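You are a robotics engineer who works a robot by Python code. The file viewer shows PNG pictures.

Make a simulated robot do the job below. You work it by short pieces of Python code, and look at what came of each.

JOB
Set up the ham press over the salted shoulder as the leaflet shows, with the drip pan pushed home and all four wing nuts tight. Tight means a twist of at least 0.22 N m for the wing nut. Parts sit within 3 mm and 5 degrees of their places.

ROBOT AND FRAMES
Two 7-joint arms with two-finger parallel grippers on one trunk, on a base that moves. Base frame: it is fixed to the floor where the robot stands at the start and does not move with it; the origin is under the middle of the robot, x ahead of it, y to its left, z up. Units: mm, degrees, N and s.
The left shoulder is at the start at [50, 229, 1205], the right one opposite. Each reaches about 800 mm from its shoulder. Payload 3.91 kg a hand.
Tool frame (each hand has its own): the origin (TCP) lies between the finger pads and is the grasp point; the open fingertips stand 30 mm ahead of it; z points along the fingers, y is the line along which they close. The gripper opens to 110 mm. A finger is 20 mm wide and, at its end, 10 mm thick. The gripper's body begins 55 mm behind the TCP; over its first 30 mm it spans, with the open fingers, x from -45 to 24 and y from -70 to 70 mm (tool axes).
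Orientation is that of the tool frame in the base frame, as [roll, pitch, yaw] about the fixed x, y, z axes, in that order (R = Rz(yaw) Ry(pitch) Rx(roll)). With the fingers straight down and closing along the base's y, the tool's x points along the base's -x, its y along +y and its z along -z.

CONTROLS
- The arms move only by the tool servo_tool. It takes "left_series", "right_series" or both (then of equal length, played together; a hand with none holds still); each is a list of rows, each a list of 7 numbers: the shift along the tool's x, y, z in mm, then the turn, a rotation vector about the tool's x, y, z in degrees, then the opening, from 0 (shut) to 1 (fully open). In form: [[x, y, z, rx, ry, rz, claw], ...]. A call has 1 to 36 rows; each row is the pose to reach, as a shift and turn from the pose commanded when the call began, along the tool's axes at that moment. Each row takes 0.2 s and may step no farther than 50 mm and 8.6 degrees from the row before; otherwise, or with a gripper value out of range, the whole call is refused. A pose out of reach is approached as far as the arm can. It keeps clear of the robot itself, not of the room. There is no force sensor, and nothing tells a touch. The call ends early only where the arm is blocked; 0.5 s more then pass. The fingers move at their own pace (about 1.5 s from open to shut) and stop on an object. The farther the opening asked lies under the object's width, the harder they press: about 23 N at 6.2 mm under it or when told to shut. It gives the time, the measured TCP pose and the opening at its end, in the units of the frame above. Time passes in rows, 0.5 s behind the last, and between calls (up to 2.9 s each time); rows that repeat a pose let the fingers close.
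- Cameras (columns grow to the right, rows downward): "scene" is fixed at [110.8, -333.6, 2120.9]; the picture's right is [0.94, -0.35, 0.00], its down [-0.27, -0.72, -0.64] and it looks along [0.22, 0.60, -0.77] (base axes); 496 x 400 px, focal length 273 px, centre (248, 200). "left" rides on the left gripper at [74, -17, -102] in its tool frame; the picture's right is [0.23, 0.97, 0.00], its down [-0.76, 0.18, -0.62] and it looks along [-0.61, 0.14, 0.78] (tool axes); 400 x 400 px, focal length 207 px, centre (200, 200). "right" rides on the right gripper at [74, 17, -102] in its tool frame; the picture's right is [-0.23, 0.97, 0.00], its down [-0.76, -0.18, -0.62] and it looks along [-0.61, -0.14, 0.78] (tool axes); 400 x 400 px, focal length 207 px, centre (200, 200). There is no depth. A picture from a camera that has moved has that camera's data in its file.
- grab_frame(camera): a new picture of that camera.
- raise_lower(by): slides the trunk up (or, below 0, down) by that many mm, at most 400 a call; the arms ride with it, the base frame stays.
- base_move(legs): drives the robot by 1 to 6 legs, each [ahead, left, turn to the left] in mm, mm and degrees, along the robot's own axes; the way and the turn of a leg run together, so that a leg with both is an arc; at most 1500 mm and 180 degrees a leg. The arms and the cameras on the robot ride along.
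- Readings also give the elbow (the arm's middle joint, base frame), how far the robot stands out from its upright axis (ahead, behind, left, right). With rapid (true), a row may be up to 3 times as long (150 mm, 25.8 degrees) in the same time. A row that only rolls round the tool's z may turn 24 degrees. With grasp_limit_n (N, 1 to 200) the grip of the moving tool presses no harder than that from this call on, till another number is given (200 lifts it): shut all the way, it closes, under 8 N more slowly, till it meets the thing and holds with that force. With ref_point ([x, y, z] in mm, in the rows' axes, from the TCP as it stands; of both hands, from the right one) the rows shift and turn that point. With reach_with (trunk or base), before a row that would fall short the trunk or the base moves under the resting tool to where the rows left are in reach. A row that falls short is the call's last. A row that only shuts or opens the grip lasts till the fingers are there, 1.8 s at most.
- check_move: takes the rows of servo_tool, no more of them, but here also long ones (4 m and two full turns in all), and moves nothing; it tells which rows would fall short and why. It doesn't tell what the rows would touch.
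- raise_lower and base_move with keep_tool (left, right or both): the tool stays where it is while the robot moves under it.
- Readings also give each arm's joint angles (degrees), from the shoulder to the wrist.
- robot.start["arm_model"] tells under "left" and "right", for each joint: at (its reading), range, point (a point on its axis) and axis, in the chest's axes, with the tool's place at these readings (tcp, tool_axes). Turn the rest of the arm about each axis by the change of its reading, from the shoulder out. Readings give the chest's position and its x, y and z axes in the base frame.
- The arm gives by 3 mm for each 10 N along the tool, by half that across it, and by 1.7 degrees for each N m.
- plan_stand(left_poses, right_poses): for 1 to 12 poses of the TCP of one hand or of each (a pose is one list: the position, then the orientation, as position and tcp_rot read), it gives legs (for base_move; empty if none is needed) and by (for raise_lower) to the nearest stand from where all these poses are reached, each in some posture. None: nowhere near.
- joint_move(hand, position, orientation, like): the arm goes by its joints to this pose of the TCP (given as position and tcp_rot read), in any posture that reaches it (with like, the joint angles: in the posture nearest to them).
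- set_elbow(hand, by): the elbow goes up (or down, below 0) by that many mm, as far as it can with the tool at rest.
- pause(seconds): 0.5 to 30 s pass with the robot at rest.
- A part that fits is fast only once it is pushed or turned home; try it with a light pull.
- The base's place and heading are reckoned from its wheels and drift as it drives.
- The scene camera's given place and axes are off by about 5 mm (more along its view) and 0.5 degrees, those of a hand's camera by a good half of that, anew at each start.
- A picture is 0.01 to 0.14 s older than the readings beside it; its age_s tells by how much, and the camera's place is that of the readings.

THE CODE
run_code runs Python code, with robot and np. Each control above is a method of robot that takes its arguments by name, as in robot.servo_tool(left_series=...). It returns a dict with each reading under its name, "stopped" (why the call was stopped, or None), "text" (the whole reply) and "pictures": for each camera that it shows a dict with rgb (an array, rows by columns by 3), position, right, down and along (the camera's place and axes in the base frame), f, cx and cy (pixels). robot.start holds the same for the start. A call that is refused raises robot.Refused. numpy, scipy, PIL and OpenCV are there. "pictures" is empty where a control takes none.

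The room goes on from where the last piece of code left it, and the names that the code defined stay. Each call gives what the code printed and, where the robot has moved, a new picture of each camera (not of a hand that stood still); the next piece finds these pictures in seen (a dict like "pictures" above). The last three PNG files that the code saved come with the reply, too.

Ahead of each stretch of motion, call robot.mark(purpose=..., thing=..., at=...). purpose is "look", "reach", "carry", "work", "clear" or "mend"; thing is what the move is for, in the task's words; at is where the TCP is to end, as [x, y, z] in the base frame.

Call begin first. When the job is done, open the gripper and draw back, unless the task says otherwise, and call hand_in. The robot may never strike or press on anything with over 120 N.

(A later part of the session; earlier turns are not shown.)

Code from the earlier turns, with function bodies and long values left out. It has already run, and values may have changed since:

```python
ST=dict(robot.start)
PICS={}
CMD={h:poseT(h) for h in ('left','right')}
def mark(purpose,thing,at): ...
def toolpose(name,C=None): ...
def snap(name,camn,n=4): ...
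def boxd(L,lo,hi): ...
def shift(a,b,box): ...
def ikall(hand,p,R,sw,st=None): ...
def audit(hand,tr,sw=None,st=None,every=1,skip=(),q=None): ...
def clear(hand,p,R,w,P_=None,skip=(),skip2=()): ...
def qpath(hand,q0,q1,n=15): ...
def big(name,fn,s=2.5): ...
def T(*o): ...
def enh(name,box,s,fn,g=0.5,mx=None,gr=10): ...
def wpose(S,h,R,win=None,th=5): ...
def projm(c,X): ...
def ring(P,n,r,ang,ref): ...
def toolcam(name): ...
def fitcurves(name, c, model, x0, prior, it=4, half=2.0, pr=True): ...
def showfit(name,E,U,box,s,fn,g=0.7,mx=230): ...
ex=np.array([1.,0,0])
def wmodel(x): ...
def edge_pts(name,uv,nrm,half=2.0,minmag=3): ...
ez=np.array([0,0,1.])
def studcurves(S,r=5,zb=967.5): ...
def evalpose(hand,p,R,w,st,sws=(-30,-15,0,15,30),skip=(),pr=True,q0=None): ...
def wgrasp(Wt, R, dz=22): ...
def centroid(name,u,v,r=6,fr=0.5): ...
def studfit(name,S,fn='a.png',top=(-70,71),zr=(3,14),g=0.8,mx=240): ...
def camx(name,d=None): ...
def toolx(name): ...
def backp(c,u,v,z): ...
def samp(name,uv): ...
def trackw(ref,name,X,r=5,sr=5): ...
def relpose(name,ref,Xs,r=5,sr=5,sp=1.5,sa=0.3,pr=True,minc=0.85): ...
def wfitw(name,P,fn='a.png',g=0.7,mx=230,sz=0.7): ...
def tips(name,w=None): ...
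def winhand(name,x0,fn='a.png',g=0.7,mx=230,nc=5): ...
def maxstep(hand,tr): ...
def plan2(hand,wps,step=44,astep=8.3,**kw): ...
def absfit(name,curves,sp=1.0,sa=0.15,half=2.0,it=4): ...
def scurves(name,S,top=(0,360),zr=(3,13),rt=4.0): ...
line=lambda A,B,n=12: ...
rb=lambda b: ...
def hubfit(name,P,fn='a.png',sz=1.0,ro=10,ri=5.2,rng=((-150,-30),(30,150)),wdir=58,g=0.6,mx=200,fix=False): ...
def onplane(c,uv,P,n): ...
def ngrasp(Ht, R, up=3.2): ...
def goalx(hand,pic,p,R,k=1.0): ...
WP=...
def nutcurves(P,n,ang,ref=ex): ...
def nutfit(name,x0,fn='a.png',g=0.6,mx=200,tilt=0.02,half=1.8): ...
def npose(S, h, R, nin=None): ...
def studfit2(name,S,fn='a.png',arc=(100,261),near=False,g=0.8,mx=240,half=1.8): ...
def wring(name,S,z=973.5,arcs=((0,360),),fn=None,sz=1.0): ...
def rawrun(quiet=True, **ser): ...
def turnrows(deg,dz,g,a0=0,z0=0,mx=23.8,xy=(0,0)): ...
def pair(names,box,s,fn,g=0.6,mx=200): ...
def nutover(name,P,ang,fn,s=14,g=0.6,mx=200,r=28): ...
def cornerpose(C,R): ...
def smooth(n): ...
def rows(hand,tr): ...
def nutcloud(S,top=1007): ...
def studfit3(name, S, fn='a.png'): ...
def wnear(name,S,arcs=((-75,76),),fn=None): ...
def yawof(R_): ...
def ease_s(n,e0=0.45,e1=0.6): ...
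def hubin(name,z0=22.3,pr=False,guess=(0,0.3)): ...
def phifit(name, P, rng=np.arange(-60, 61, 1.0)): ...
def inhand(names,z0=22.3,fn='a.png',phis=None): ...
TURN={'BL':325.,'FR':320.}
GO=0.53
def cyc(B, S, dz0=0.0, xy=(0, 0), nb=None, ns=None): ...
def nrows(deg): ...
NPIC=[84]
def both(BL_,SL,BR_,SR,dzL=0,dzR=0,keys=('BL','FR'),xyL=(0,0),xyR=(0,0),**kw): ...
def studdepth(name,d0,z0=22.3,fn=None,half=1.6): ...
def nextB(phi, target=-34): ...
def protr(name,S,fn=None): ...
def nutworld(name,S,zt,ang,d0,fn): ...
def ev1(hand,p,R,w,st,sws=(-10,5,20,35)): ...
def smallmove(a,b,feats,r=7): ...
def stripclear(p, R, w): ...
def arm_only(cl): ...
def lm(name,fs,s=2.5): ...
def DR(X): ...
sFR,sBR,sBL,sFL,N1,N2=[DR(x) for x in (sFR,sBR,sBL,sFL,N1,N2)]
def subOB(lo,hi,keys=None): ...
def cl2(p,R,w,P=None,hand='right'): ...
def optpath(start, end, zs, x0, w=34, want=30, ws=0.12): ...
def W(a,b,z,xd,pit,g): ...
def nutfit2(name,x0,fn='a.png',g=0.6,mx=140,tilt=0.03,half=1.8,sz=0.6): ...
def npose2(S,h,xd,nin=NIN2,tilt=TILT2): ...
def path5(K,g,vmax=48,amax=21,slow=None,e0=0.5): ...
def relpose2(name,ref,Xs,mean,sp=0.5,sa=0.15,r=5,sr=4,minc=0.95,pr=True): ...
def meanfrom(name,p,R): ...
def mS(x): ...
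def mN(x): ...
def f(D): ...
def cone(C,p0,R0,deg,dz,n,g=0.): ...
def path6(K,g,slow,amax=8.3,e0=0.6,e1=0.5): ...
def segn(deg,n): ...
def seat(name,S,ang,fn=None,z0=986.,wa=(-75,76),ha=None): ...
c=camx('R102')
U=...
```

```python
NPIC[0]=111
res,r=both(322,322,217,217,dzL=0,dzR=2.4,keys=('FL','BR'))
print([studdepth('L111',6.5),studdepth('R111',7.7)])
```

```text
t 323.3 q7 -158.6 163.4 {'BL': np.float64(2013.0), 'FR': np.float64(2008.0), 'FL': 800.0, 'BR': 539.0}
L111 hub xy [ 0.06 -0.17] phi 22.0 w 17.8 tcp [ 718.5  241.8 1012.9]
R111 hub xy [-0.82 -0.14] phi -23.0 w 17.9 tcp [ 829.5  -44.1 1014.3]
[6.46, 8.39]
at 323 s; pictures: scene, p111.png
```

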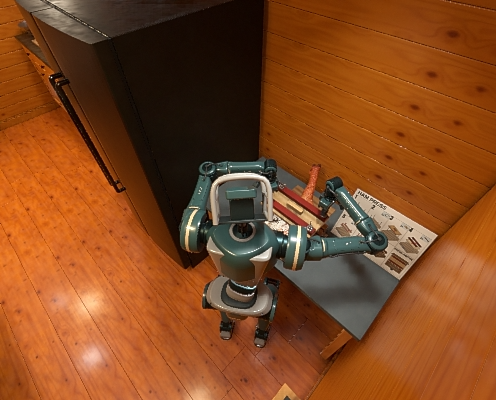

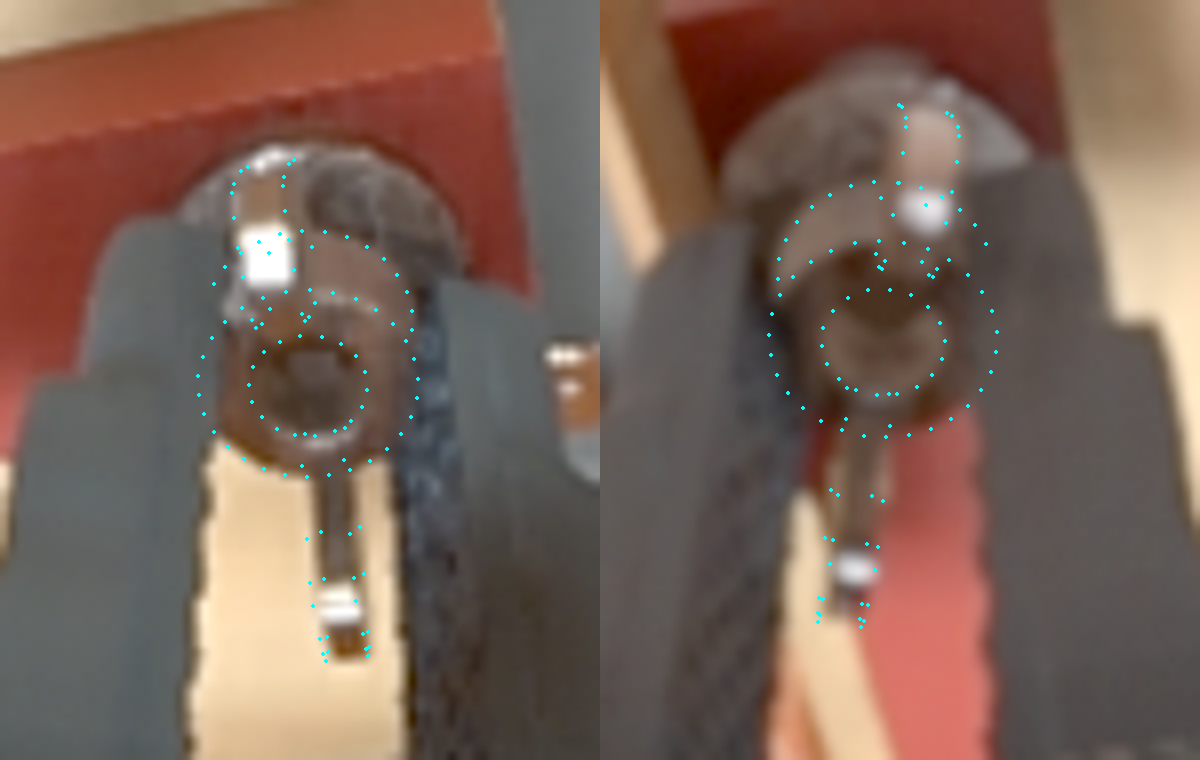

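```python
res,r=both(236,236,322,322,keys=('FL','BR'),xyR=(-0.2,0))
print([studdepth('L112',5.6),studdepth('R112',6.8)])
```

```text
t 331.4 q7 -158.9 163.4 {'BL': np.float64(2013.0), 'FR': np.float64(2008.0), 'FL': 1036.0, 'BR': 861.0}
L112 hub xy [-0.97  0.39] phi -22.0 w 17.8 tcp [ 718.2  241.6 1012. ]
R112 hub xy [ 0.65 -0.08] phi 22.0 w 17.9 tcp [ 829.9  -43.5 1013.5]
[5.77, 7.17]
at 331 s; pictures: scene, p112.png
```

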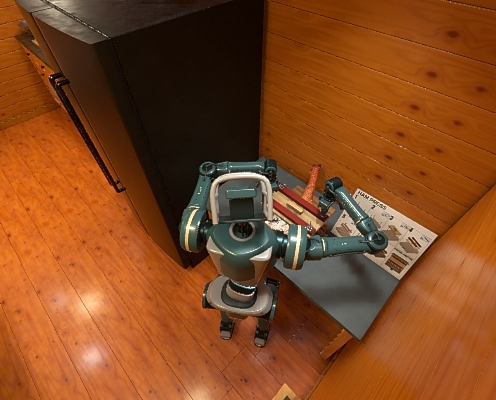

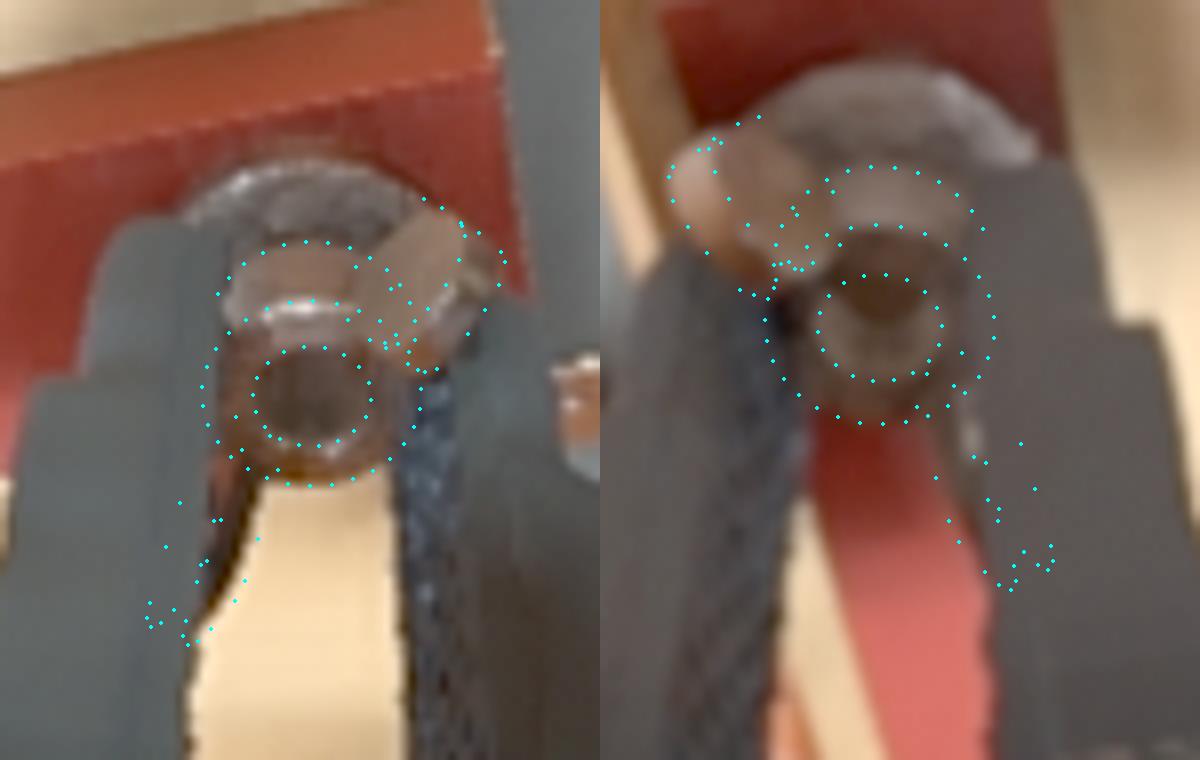

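```python
def regrip(BL_,BR_,dzL=0,dzR=0,xyL=(0,0),xyR=(0,0),**kw):
    nb=nrows(max(BL_,BR_)); ser={}
    for h,B,dz,xy in (('left',BL_,dzL,xyL),('right',BR_,dzR,xyR)):
        if B>0: ser[h]=[[0,0,0,0,0,0,GO]]+[[xy[0]*k,xy[1]*k,dz*k,0,0,-B*k,GO] for k in segn(B,nb)]+[[xy[0],xy[1],dz,0,0,-B,0.]]
    mark('work','wing nuts',CMD['left' if BL_>0 else 'right'][0])
    return rawrun(**ser,**kw)
def stroke(SL,SR,keys=('FL','BR'),**kw):
    n=max(2,nrows(max(SL,SR))); ser={}
    for h,S,k in (('left',SL,keys[0]),('right',SR,keys[1])):
        if S>0: ser[h]=[[0,0,S/240*s,0,0,S*s,0.] for s in segn(S,n)]; TURN[k]+=S
    h='left' if SL>0 else 'right'; mark('work','wing nuts',CMD[h][0]-[0,0,max(SL,SR)/240])
    return rawrun(**ser,**kw)
def look(phis=None,n=6):
    k=NPIC[0]; NPIC[0]+=1; snap('L%d'%k,'left',n=n); snap('R%d'%k,'right',n=n)
    print('t',ST['clock'],'q7',ST['left_joint angles'][6],ST['right_joint angles'][6],{a:float(TURN[a]) for a in ('FL','BR')})
    return inhand(['L%d'%k,'R%d'%k],fn='p%d.png'%k,phis=phis)
r=regrip(322,236); res=look(n=10)
print([o[1] for o in res]); big('L113','l.png',2)
if not r['stopped'] and all(np.abs(o[0]).max()<1.8 for o in res):
    r=stroke(322,236); res=look(); print([studdepth('L114',4.5),studdepth('R114',6.)])
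```

```text
t 336.1 q7 159.6 -72.3 {'FL': 1036.0, 'BR': 861.0}
L113 hub xy [-0.34  0.41] phi 15.0 w 18.4 tcp [ 719.5  241.5 1011.6]
R113 hub xy [-1.23 -0.11] phi -33.0 w 18.7 tcp [ 830.5  -43.5 1012.7]
[np.float64(15.0), np.float64(-33.0)]
t 339.5 q7 -158.6 163.6 {'FL': 1358.0, 'BR': 1097.0}
L114 hub xy [-0.01  0.17] phi 23.0 w 17.8 tcp [ 720.   241.5 1010.4]
R114 hub xy [-1.09 -0.07] phi -23.0 w 17.8 tcp [ 830.   -44.9 1012.5]
[4.14, 5.68]
at 339 s; pictures: scene, p113.png, l.png, p114.png
```

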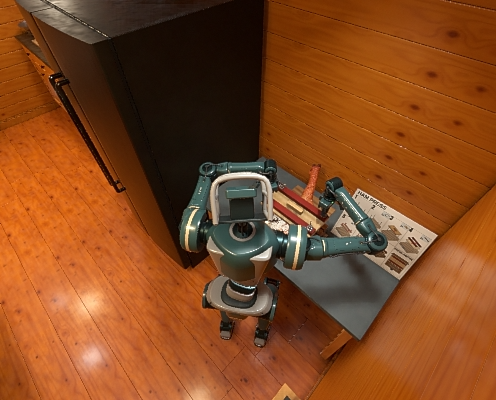

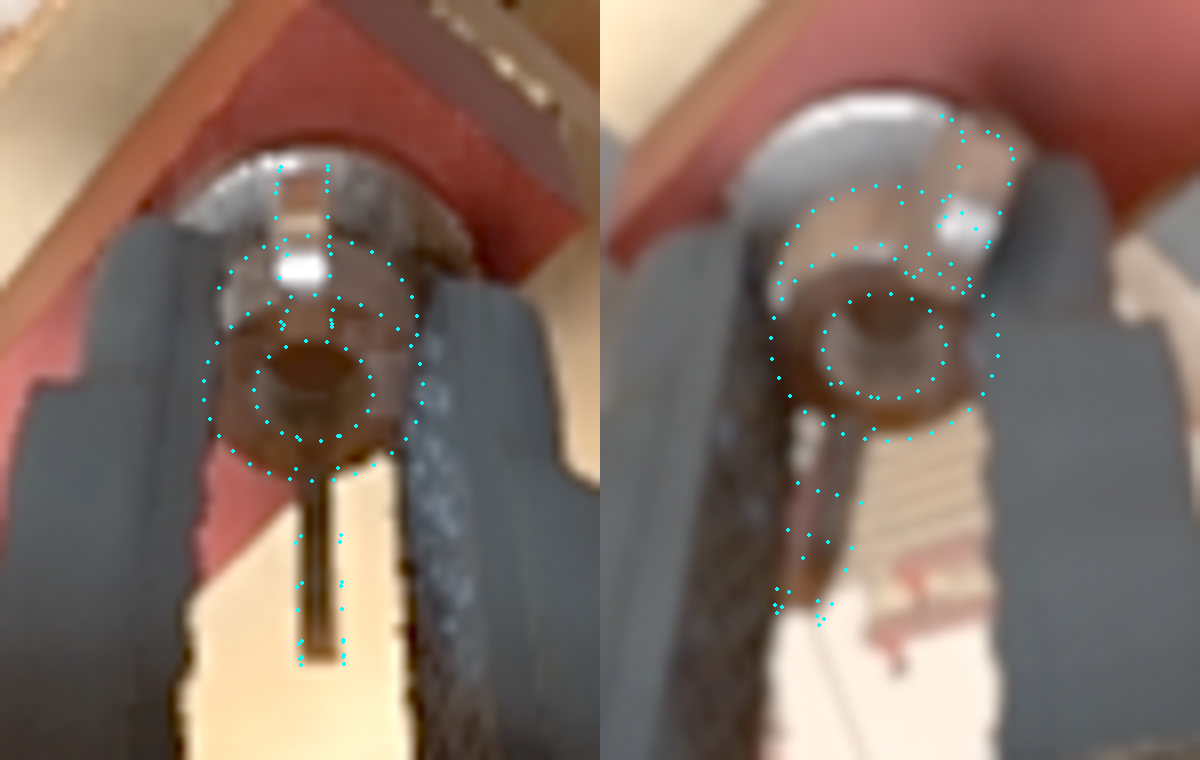

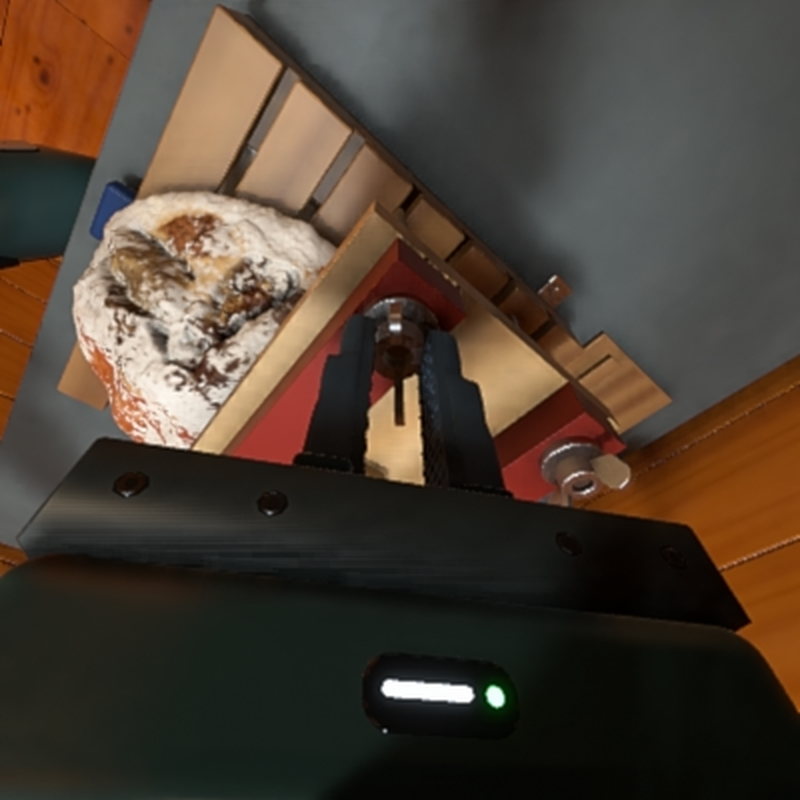

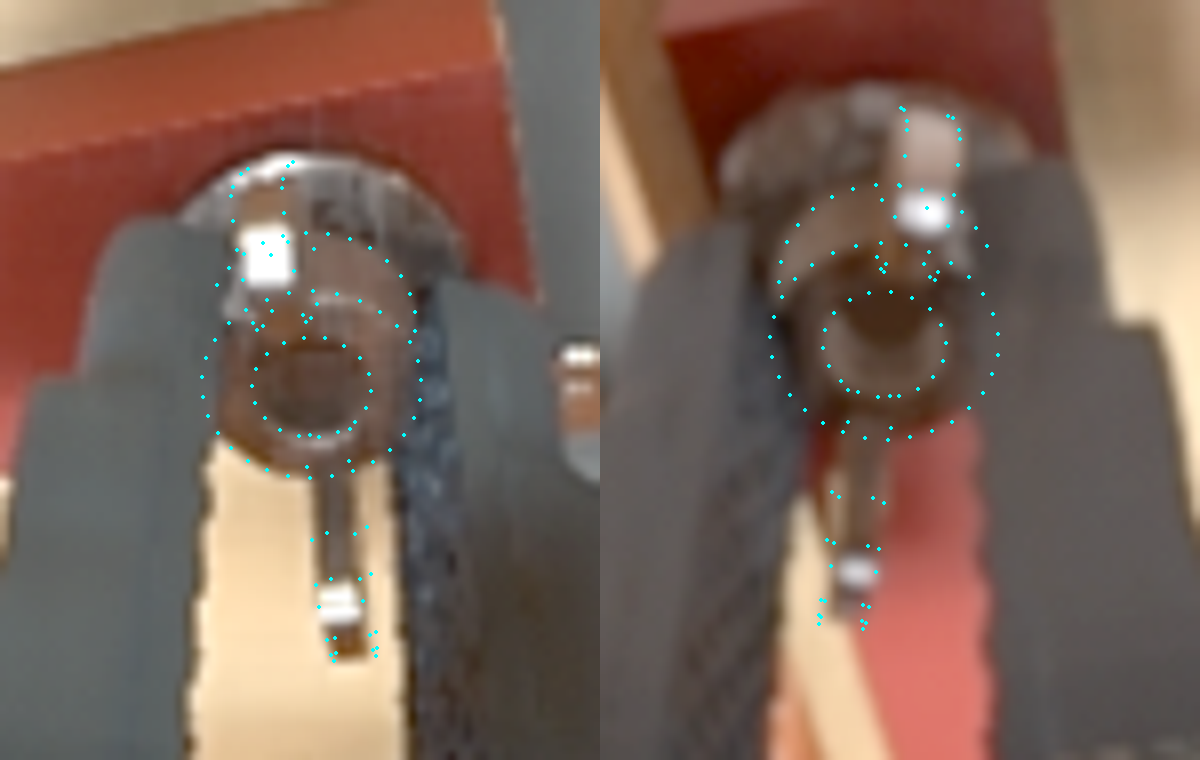

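```python
seat('L113',sBL+[0.5,0.5,0],96,'a.png',wa=(-80,60))
def washin(name,z0=22.3,fn=None,arcs=np.arange(-40,41,5.)):
    c=toolcam(name); xy=hubin(name,z0); P=np.r_[xy,z0]; ref=np.array(c['position'])-P; ref[2]=0; ref/=np.linalg.norm(ref)
    x,E,U=fitcurves(name,c,lambda x:[ring(P+[0,0,x[0]],-ez,16,arcs,ref)],[15.],[],half=3.5,pr=False)
    x,E,U=fitcurves(name,c,lambda x:[ring(P+[0,0,x[0]],-ez,16,arcs,ref)],list(x),[],half=1.5,pr=False)
    return round(float(x[0]),1)
for nm in ('L108','L109','L111','L112','L113','L114','R108','R109','R111','R112','R113','R114','L91','R91','L90','R90'):
    print(nm,round(yawof(toolpose(nm)[1])+180)%360,washin(nm))
```

```text
L113 hub [836.  239.8 986. ] washer side/below [ 0.33 11.97] stud depth [1.54] view tan 1.37 dir [-0.93  0.37  0.  ]
L108 8 26.4
L109 154 17.5
L111 154 15.9
L112 154 15.2
L113 116 15.8
L114 154 13.9
R108 232 21.3
R109 270 20.9
R111 270 20.2
R112 270 18.6
R113 146 15.8
R114 270 17.8
L91 278 14.6
R91 37 18.0
L90 307 15.1
R90 67 14.1
at 339 s; pictures: a.png
```

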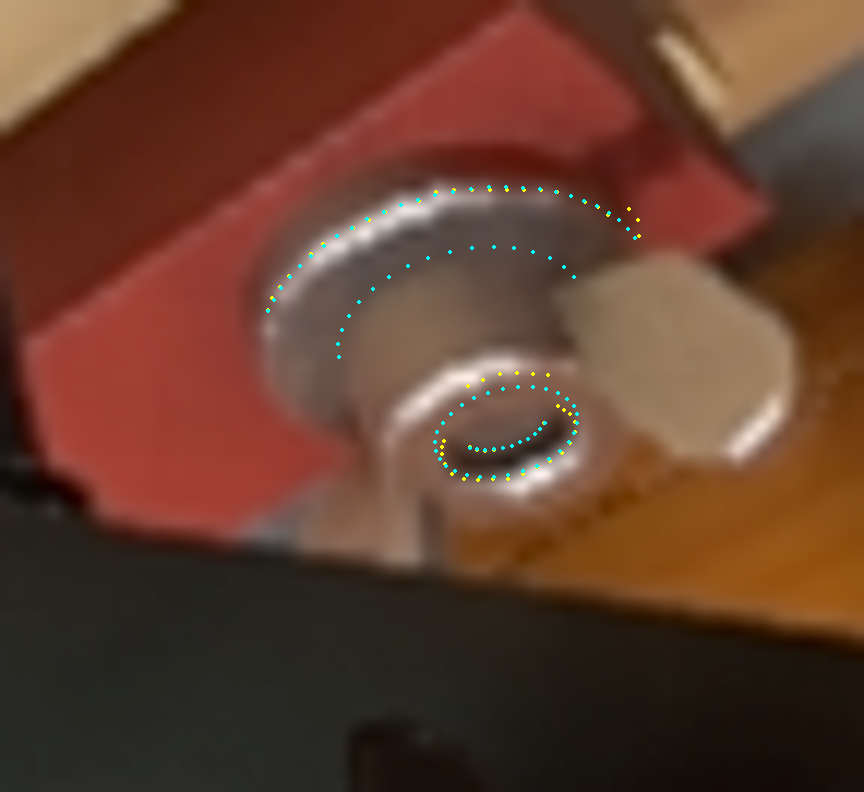

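```python
res,r=both(237,237,322,322,keys=('FL','BR'))
k=NPIC[0]-1; print([studdepth('L%d'%k,3.3),studdepth('R%d'%k,4.4)],washin('L%d'%k),washin('R%d'%k))
```

```text
t 347.9 q7 -159.0 163.3 {'BL': np.float64(2013.0), 'FR': np.float64(2008.0), 'FL': 1595.0, 'BR': 1419.0}
L115 hub xy [-0.54  0.49] phi -21.0 w 17.8 tcp [ 718.2  241.9 1009.5]
R115 hub xy [ 0.15 -0.06] phi 22.0 w 17.8 tcp [ 830.6  -44.2 1011.6]
[3.74, 4.57] 12.9 16.7
at 348 s; pictures: scene, p115.png
```

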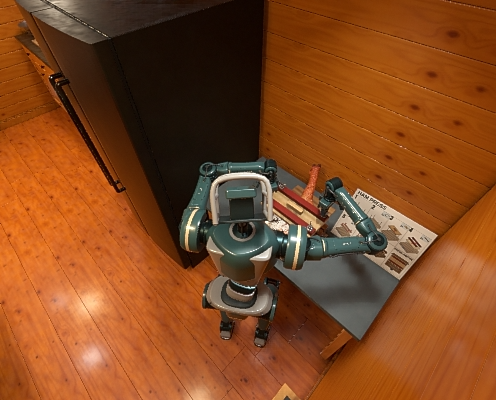

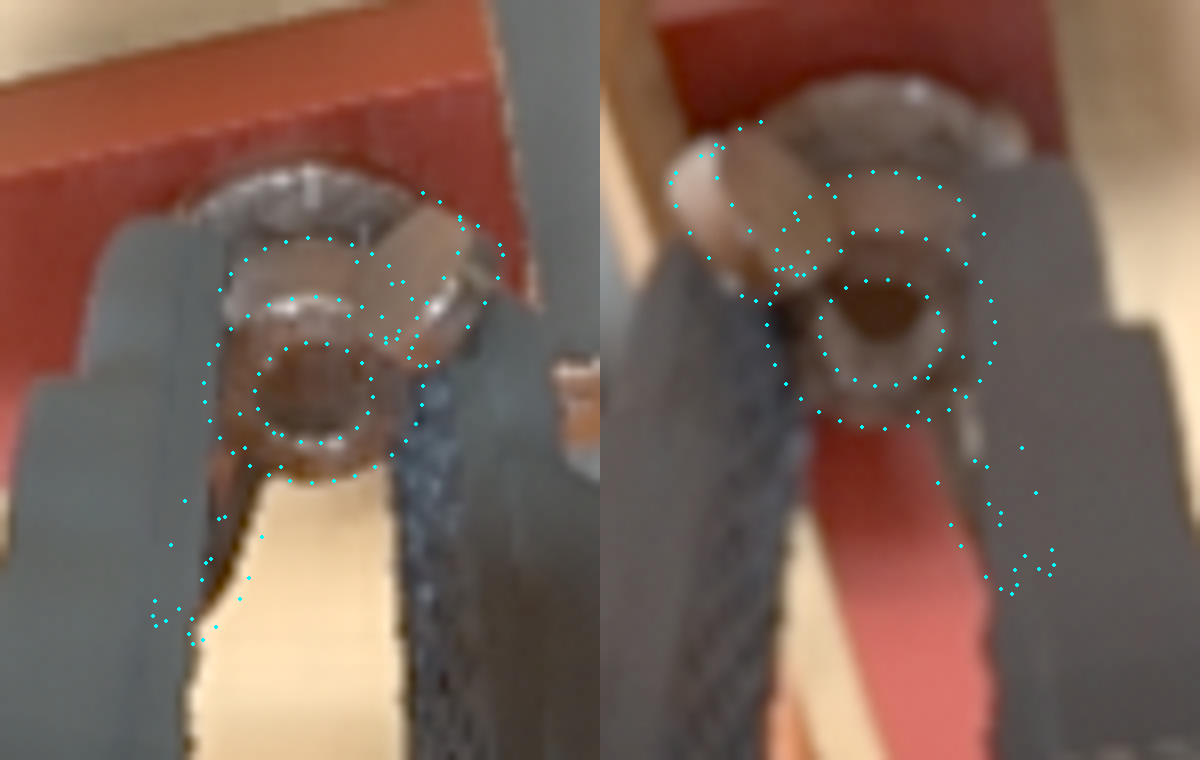

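```python
r=regrip(192,236)
for SL,SR in ((64,108),(64,64),(64,64)):
    r=stroke(SL,SR); res=look()
    if r['stopped'] or any(abs(o[1]+24)>6 or np.abs(o[0]).max()>2 for o in res): print('lag seen'); break
k=NPIC[0]-1; print([studdepth('L%d'%k,2.8),studdepth('R%d'%k,3.5)],washin('L%d'%k),washin('R%d'%k),ST['left_grip_width'],ST['right_grip_width'])
```

```text
t 353.6 q7 -31.4 35.2 {'FL': 1659.0, 'BR': 1527.0}
L116 hub xy [-1.42  0.33] phi -24.0 w 17.6 tcp [ 719.9  239.5 1010.1]
R116 hub xy [-0.88 -0.03] phi -24.0 w 17.6 tcp [ 831.   -43.3 1010.9]
t 355.0 q7 -95.0 99.5 {'FL': 1723.0, 'BR': 1591.0}
L117 hub xy [-1.28  0.15] phi -24.0 w 17.6 tcp [ 717.1  240.5 1008.8]
R117 hub xy [-0.94  0.29] phi -22.0 w 17.6 tcp [ 831.   -45.7 1011. ]
t 356.2 q7 -158.8 163.3 {'FL': 1787.0, 'BR': 1655.0}
L118 hub xy [-1.13  0.36] phi 16.0 w 17.6 tcp [ 718.3  241.3 1009.3]
R118 hub xy [-1.01  0.03] phi -22.0 w 17.6 tcp [ 829.9  -45.3 1010.3]
lag seen
[3.09, 3.58] 10.3 13.0 17.6 17.6
at 356 s; pictures: scene, p116.png, p117.png, p118.png
```

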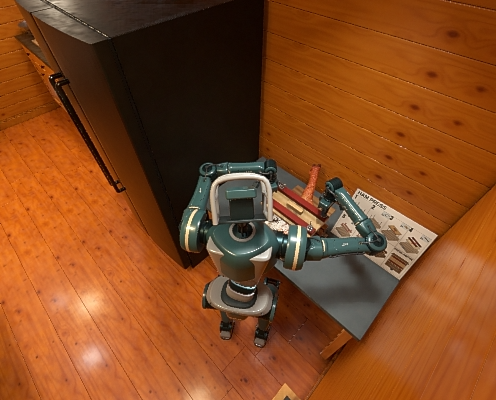

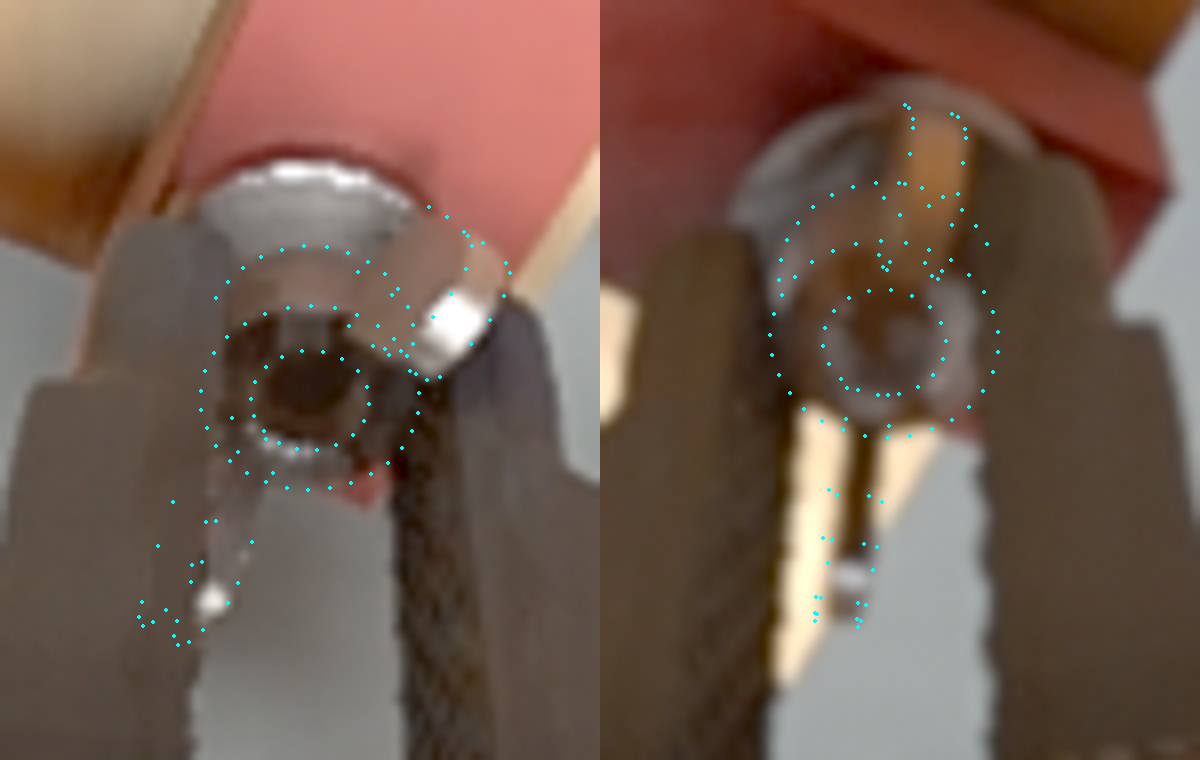

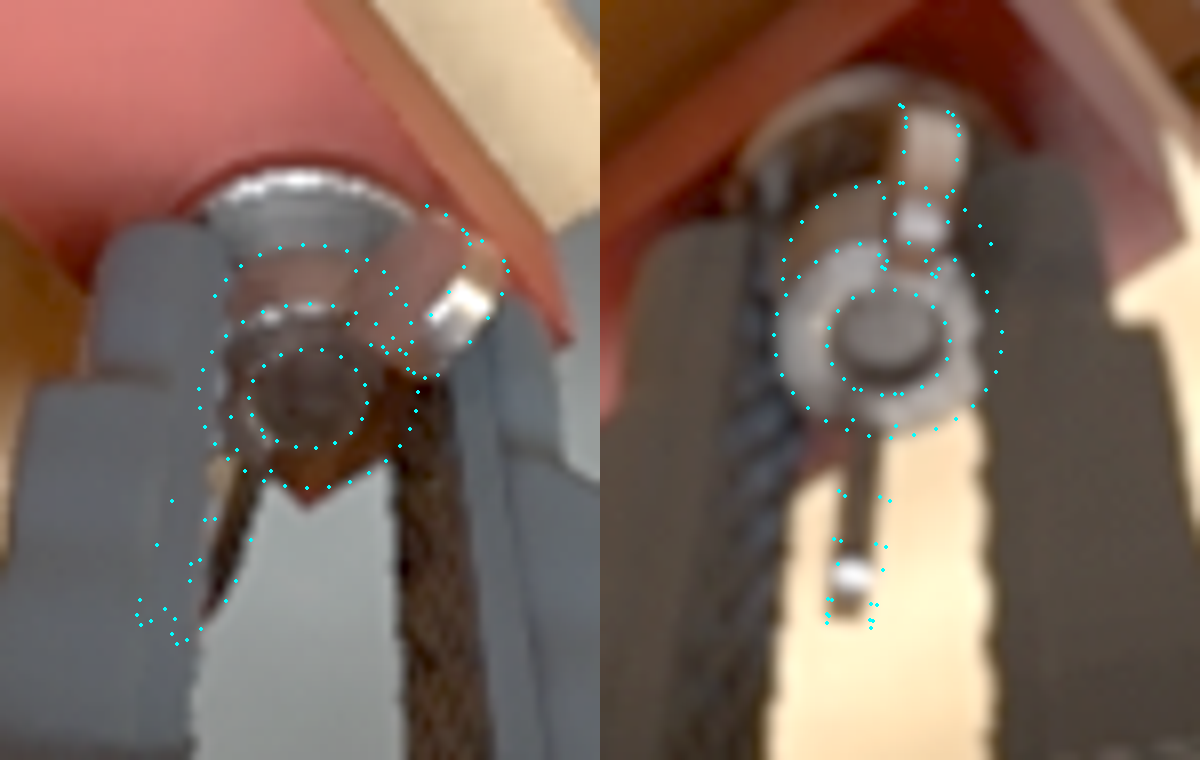

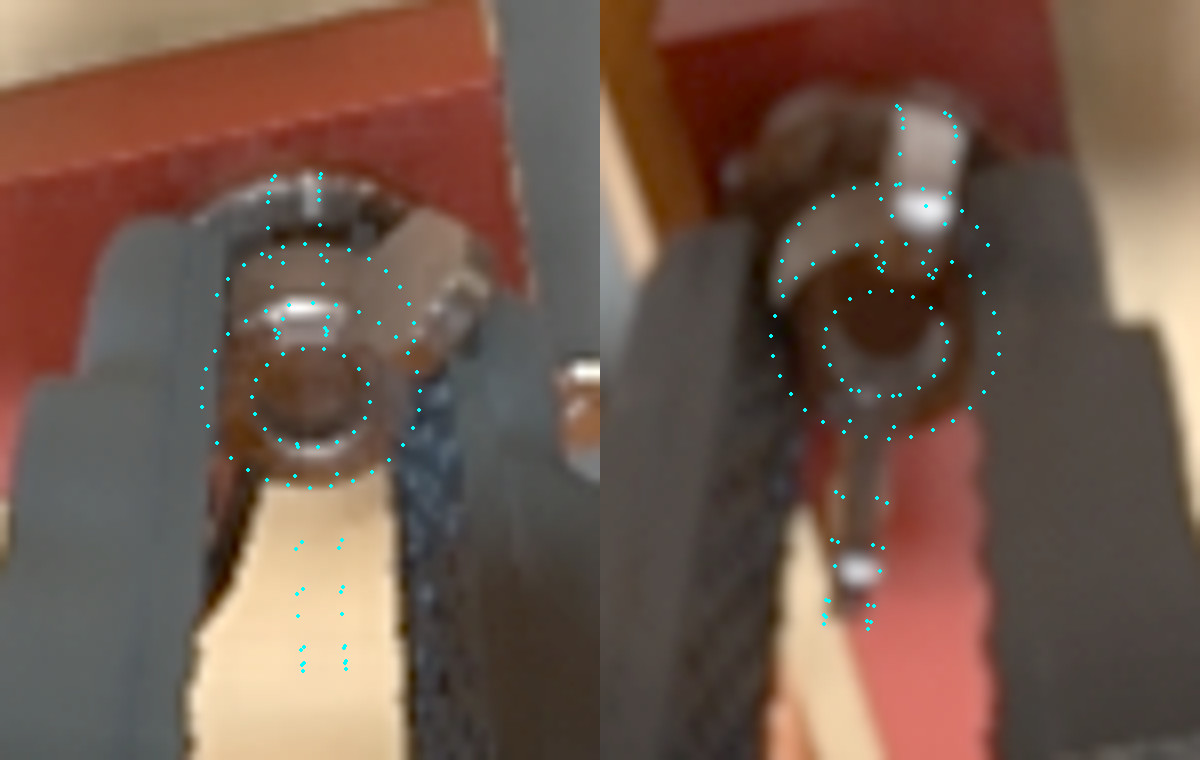

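```python
r=regrip(191,191,xyL=(0.4,0),xyR=(0,0))
r=stroke(62,64); res=look()
k=NPIC[0]-1; print([studdepth('L%d'%k,2.6),studdepth('R%d'%k,3.2)],ST['left_grip_width'],ST['right_grip_width'])
```

```text
t 361.5 q7 -29.9 36.5 {'FL': 1849.0, 'BR': 1719.0}
L119 hub xy [ 2.53 -0.36] phi -31.0 w 17.9 tcp [ 720.3  240.3 1007.2]
R119 hub xy [-1.74  0.11] phi -24.0 w 17.7 tcp [ 830.2  -43.4 1008.7]
[1.23, 2.26] 17.9 17.7
at 361 s; pictures: scene, right, left, p119.png
```

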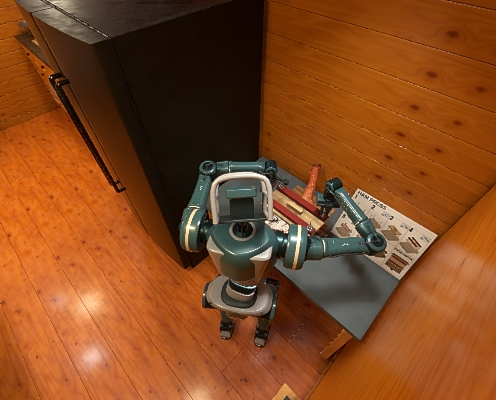

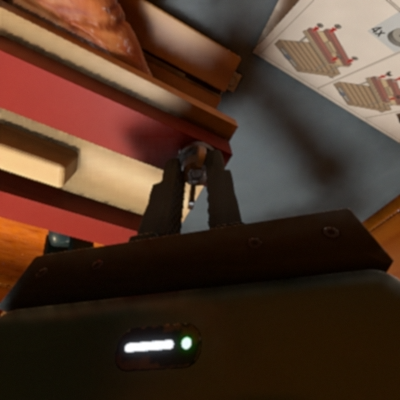

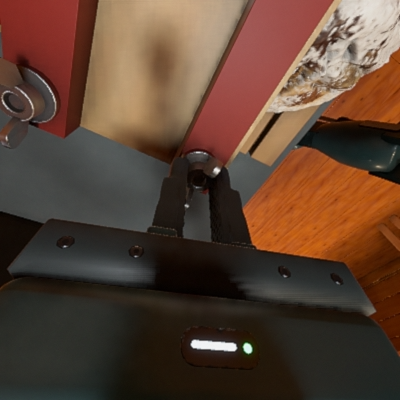

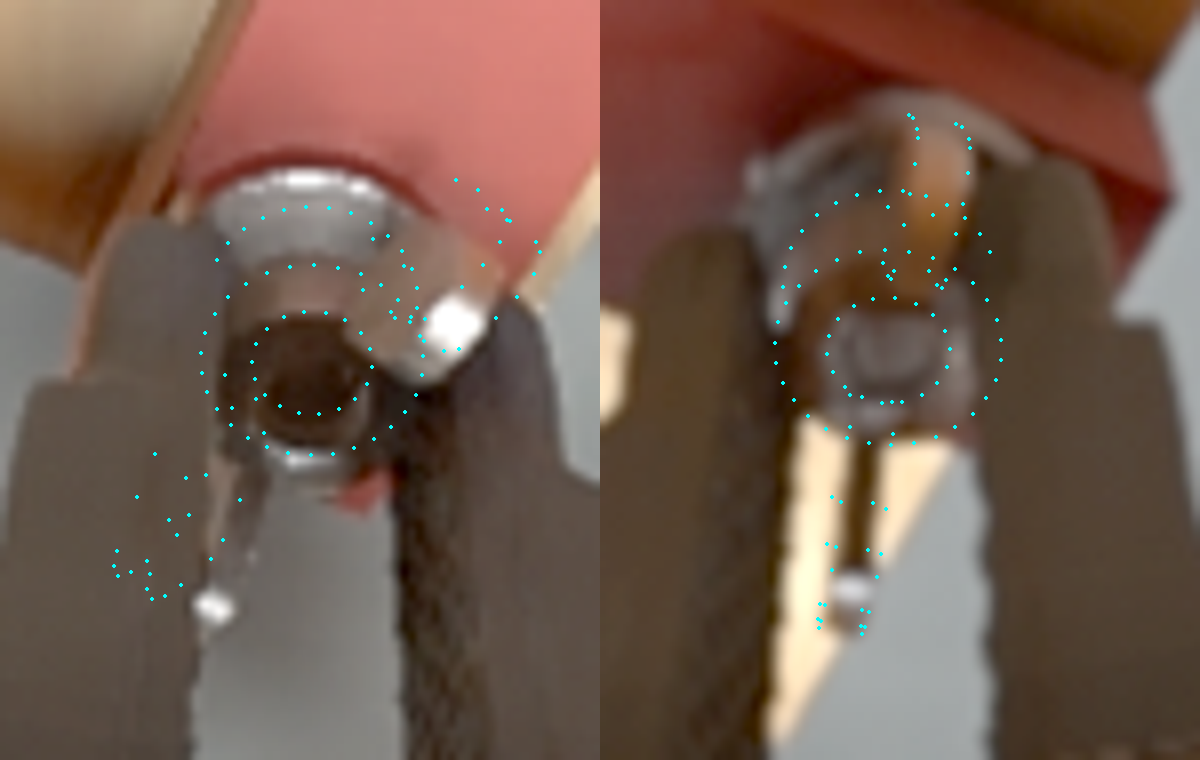

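```python
r=stroke(56,62); res=look(phis=[-23,-23])
print(ST['left_grip_width'],ST['right_grip_width'])
```

```text
t 362.6 q7 -85.1 98.3 {'FL': 1905.0, 'BR': 1781.0}
L120 hub xy [-0.6  0.4] phi -23 w 18.0 tcp [ 718.9  241.  1008.2]
R120 hub xy [1.03 0.17] phi -23 w 17.7 tcp [ 831.1  -44.8 1009. ]
18.0 17.7
at 363 s; pictures: scene, right, left, p120.png
```

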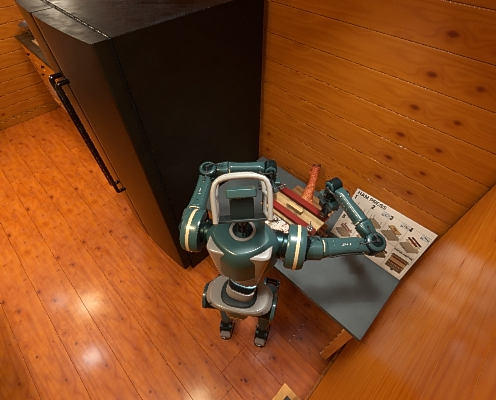

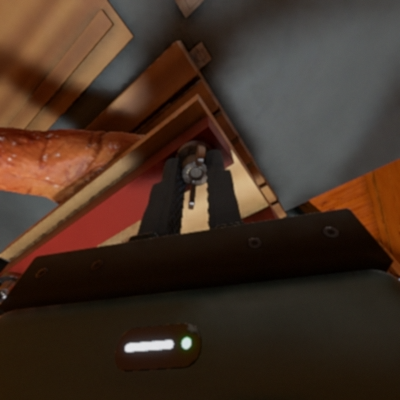

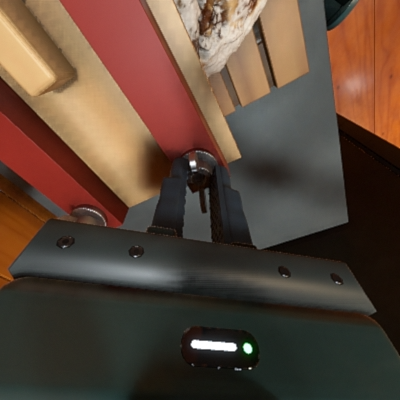

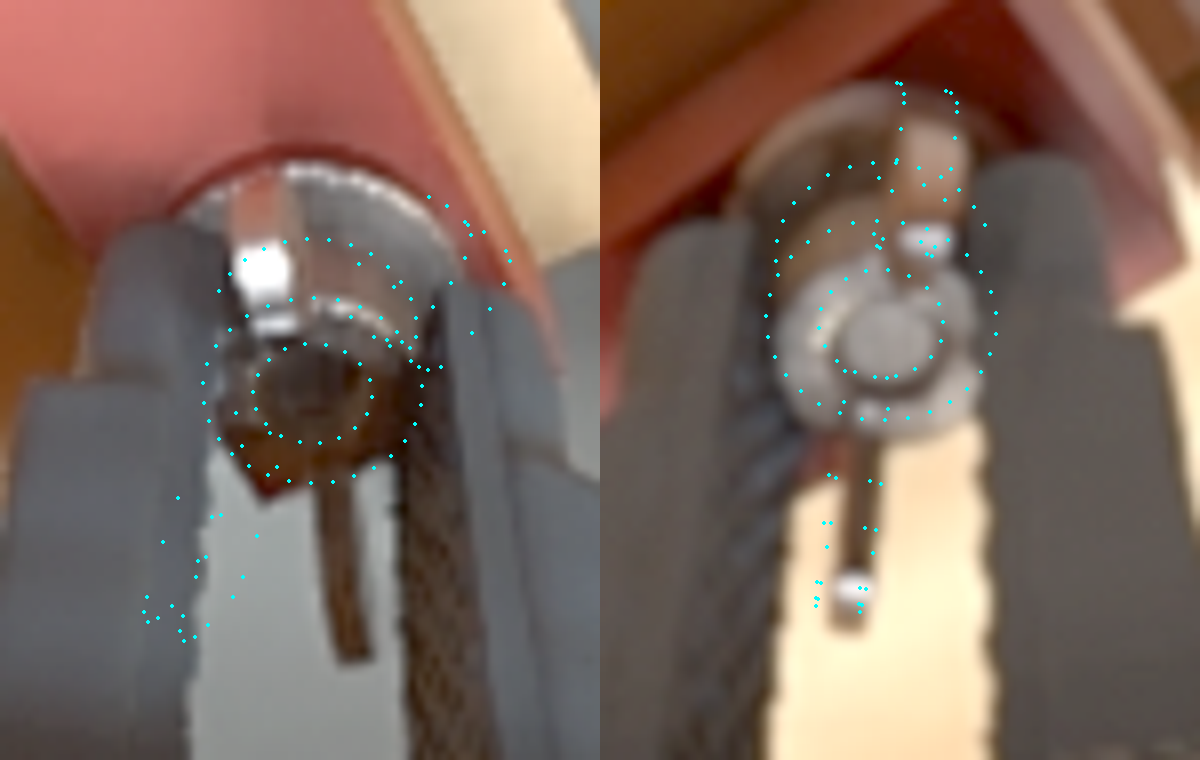

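```python
print(WP)
def wingfit(name,phi0,xy0=(-1,0.2),z0=21.9,fn=None,which=(1,-1),half=1.6):
    c=toolcam(name)
    def m(x):
        P=np.array([x[0],x[1],z0]); a=np.radians(x[2]); e=np.array([np.cos(a),-np.sin(a),0]); s_=np.cross(-ez,e); B=P+ez*11
        cs=[ring(P,-ez,10,np.arange(-170,-129,8.)-0,e) if False else ring(P,-ez,10,np.arange(150,211,8.),ex)]
        # outer rim of the near wing, top rim of the far wing: both faces
        t=np.linspace(0,1,9)
        for sg,(i0,i1) in ((1,(3,7)),(-1,(6,10))):
            if sg not in which: continue
            k=i0+t*(i1-i0); r_=np.interp(k,np.arange(len(WP)),WP[:,0]); h_=np.interp(k,np.arange(len(WP)),WP[:,1])
            for tt in (2,-2): cs.append(B+np.outer(r_,e*sg)-np.outer(h_,ez)+s_*tt)
        return cs
    x,E,U=fitcurves(name,c,m,[xy0[0],xy0[1],phi0],[(1,0.2,0.4),(0,xy0[0],1.0)],half=half,pr=False)
    if fn: showfit(name,E,projm(c,np.vstack(nutcurves(np.array([x[0],x[1],z0]),-ez,x[2]))),(160,130,235,225),9,fn,0.6,200)
    xd=(yawof(toolpose(name)[1])+180)%360
    print(name,'xy',x[:2].round(2),'phi',x[2].round(1),'xdir',round(xd,1),'wings',round((xd+x[2])%180,1),'w',PICS[name]['w']); return x
wingfit('L120',24,fn='a.png'); wingfit('R120',-23,(-1.7,0.1),fn='b.png'); wingfit('L119',-23,(-1.8,0.2),fn='c.png')
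```

```text
[[ 8.5 11. ]
 [11.5 18.5]
 [13.5 22.5]
 [15.  23.9]
 [19.  24. ]
 [21.3 23.5]
 [23.2 22.3]
 [24.2 20. ]
 [24.  18. ]
 [22.  11.5]
 [20.   6.5]
 [10.   3.5]]
L120 xy [-2.04  0.63] phi 23.0 xdir 227.4 wings 70.4 w 18.0
R120 xy [-2.08  0.09] phi -22.4 xdir 334.8 wings 132.4 w 17.7
L119 xy [-1.04  0.34] phi -22.6 xdir 282.9 wings 80.3 w 17.9
at 363 s; pictures: a.png, b.png, c.png
```

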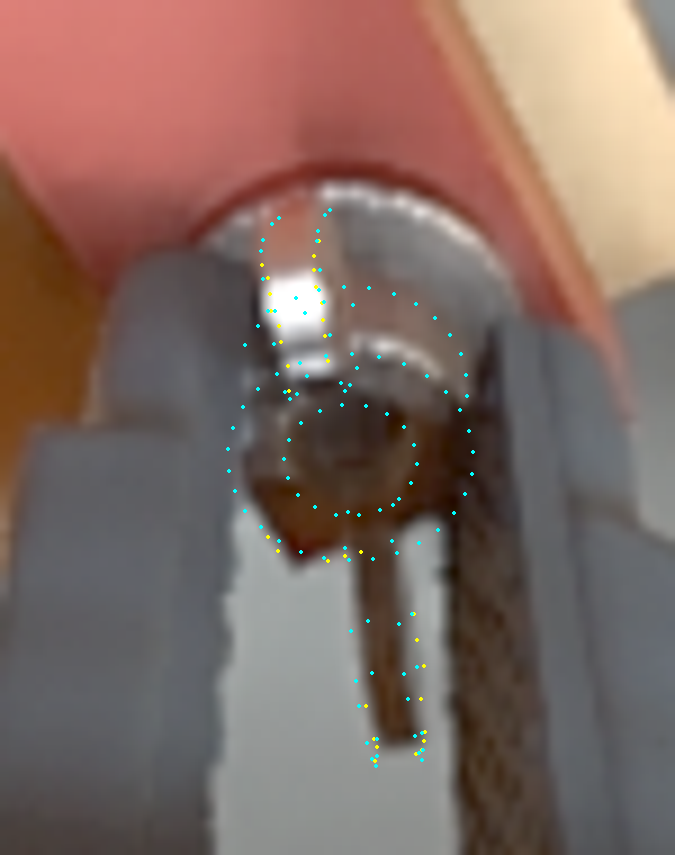

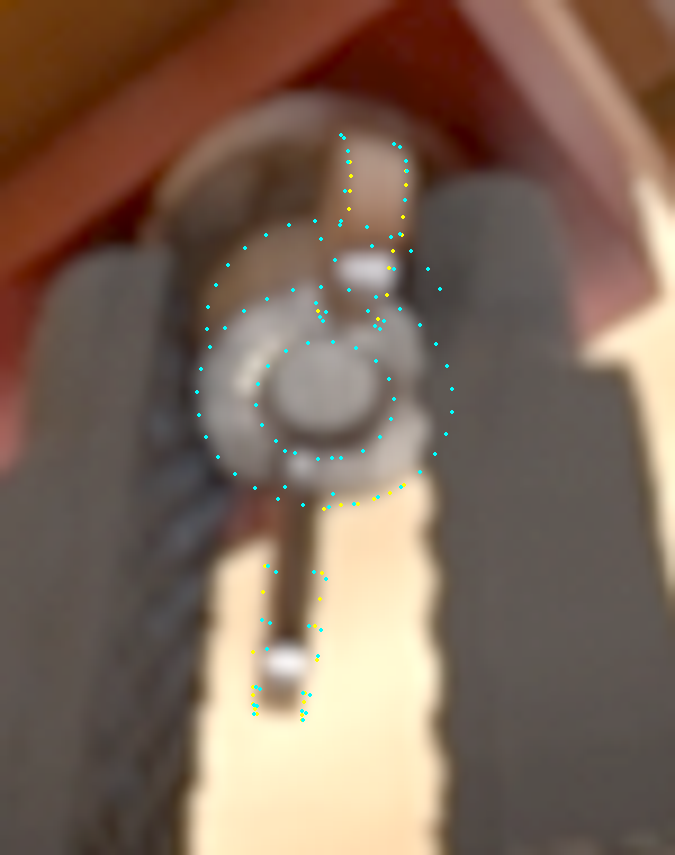

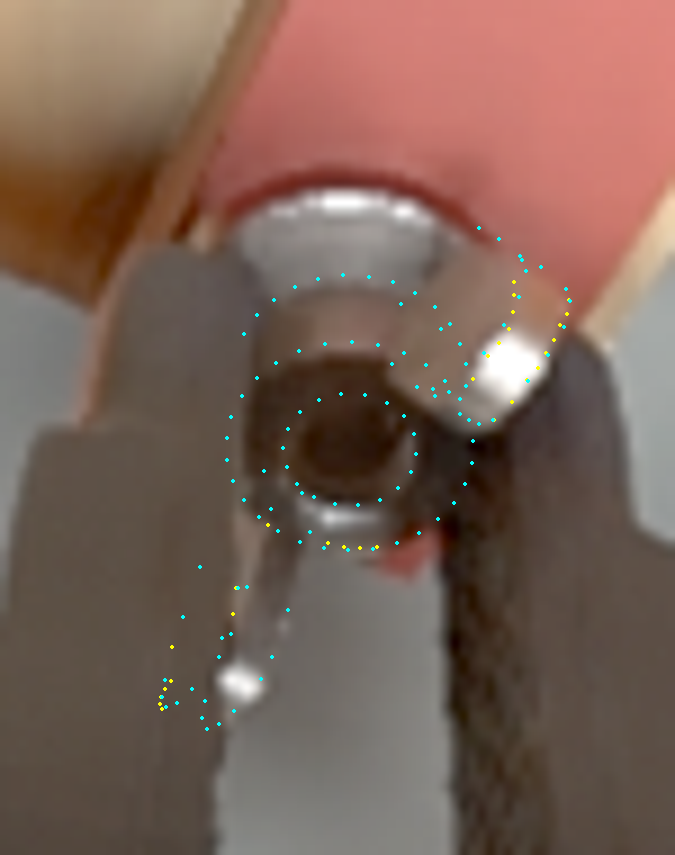

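```python
r=stroke(0,58); 
snap('R121','right',n=8); NPIC[0]=122
print(ST['right_joint angles'][6],ST['right_grip_width'],TURN)
P=np.array([-1.9,0.1,21.9]); ph=phifit('R121',P); print(ph); wingfit('R121',ph,(-1.9,0.1),fn='a.png')
```

```text
156.4 17.7 {'BL': np.float64(2013.0), 'FR': np.float64(2008.0), 'FL': 1905.0, 'BR': 1839.0}
-21.0
R121 xy [-1.82  0.09] phi -21.4 xdir 276.8 wings 75.4 w 17.7
at 364 s; pictures: scene, right, a.png
```

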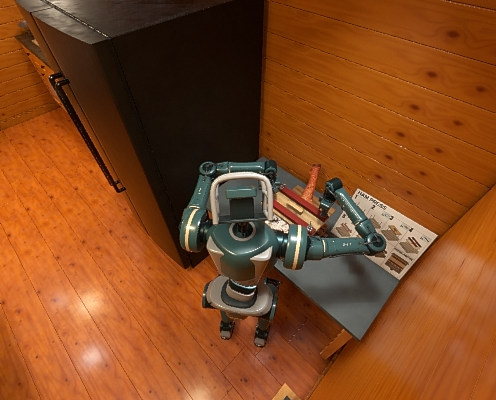

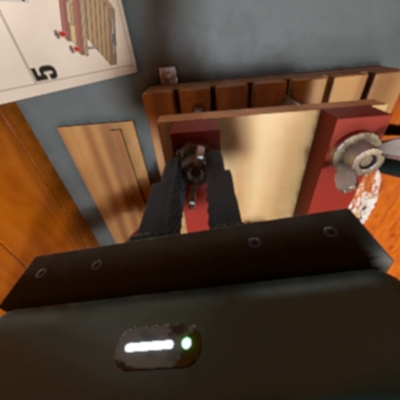

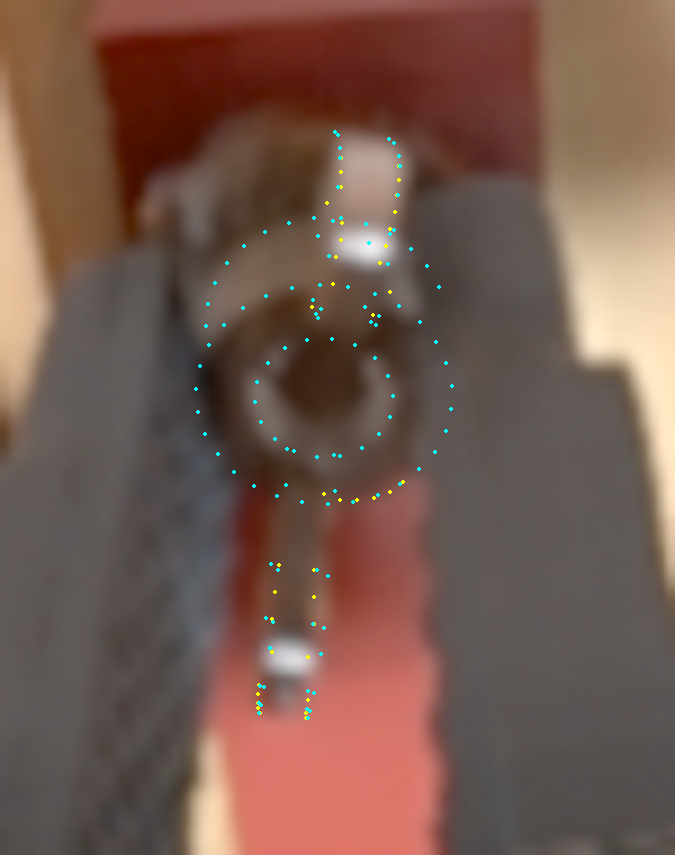

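```python
r=regrip(0,181,xyR=(0.8,0.4)); r=stroke(0,52)
snap('R122','right',n=8); NPIC[0]=123
print(ST['right_joint angles'][6],ST['right_grip_width'],TURN)
P=np.array([-1.0,0.1,21.9]); ph=phifit('R122',P); print(ph); wingfit('R122',ph,(-1.0,0.1),fn='a.png')
```

```text
27.4 18.2 {'BL': np.float64(2013.0), 'FR': np.float64(2008.0), 'FL': 1905.0, 'BR': 1891.0}
16.0
R122 xy [-0.66 -0.05] phi 14.8 xdir 45.8 wings 60.6 w 18.2
at 369 s; pictures: scene, right, a.png
```

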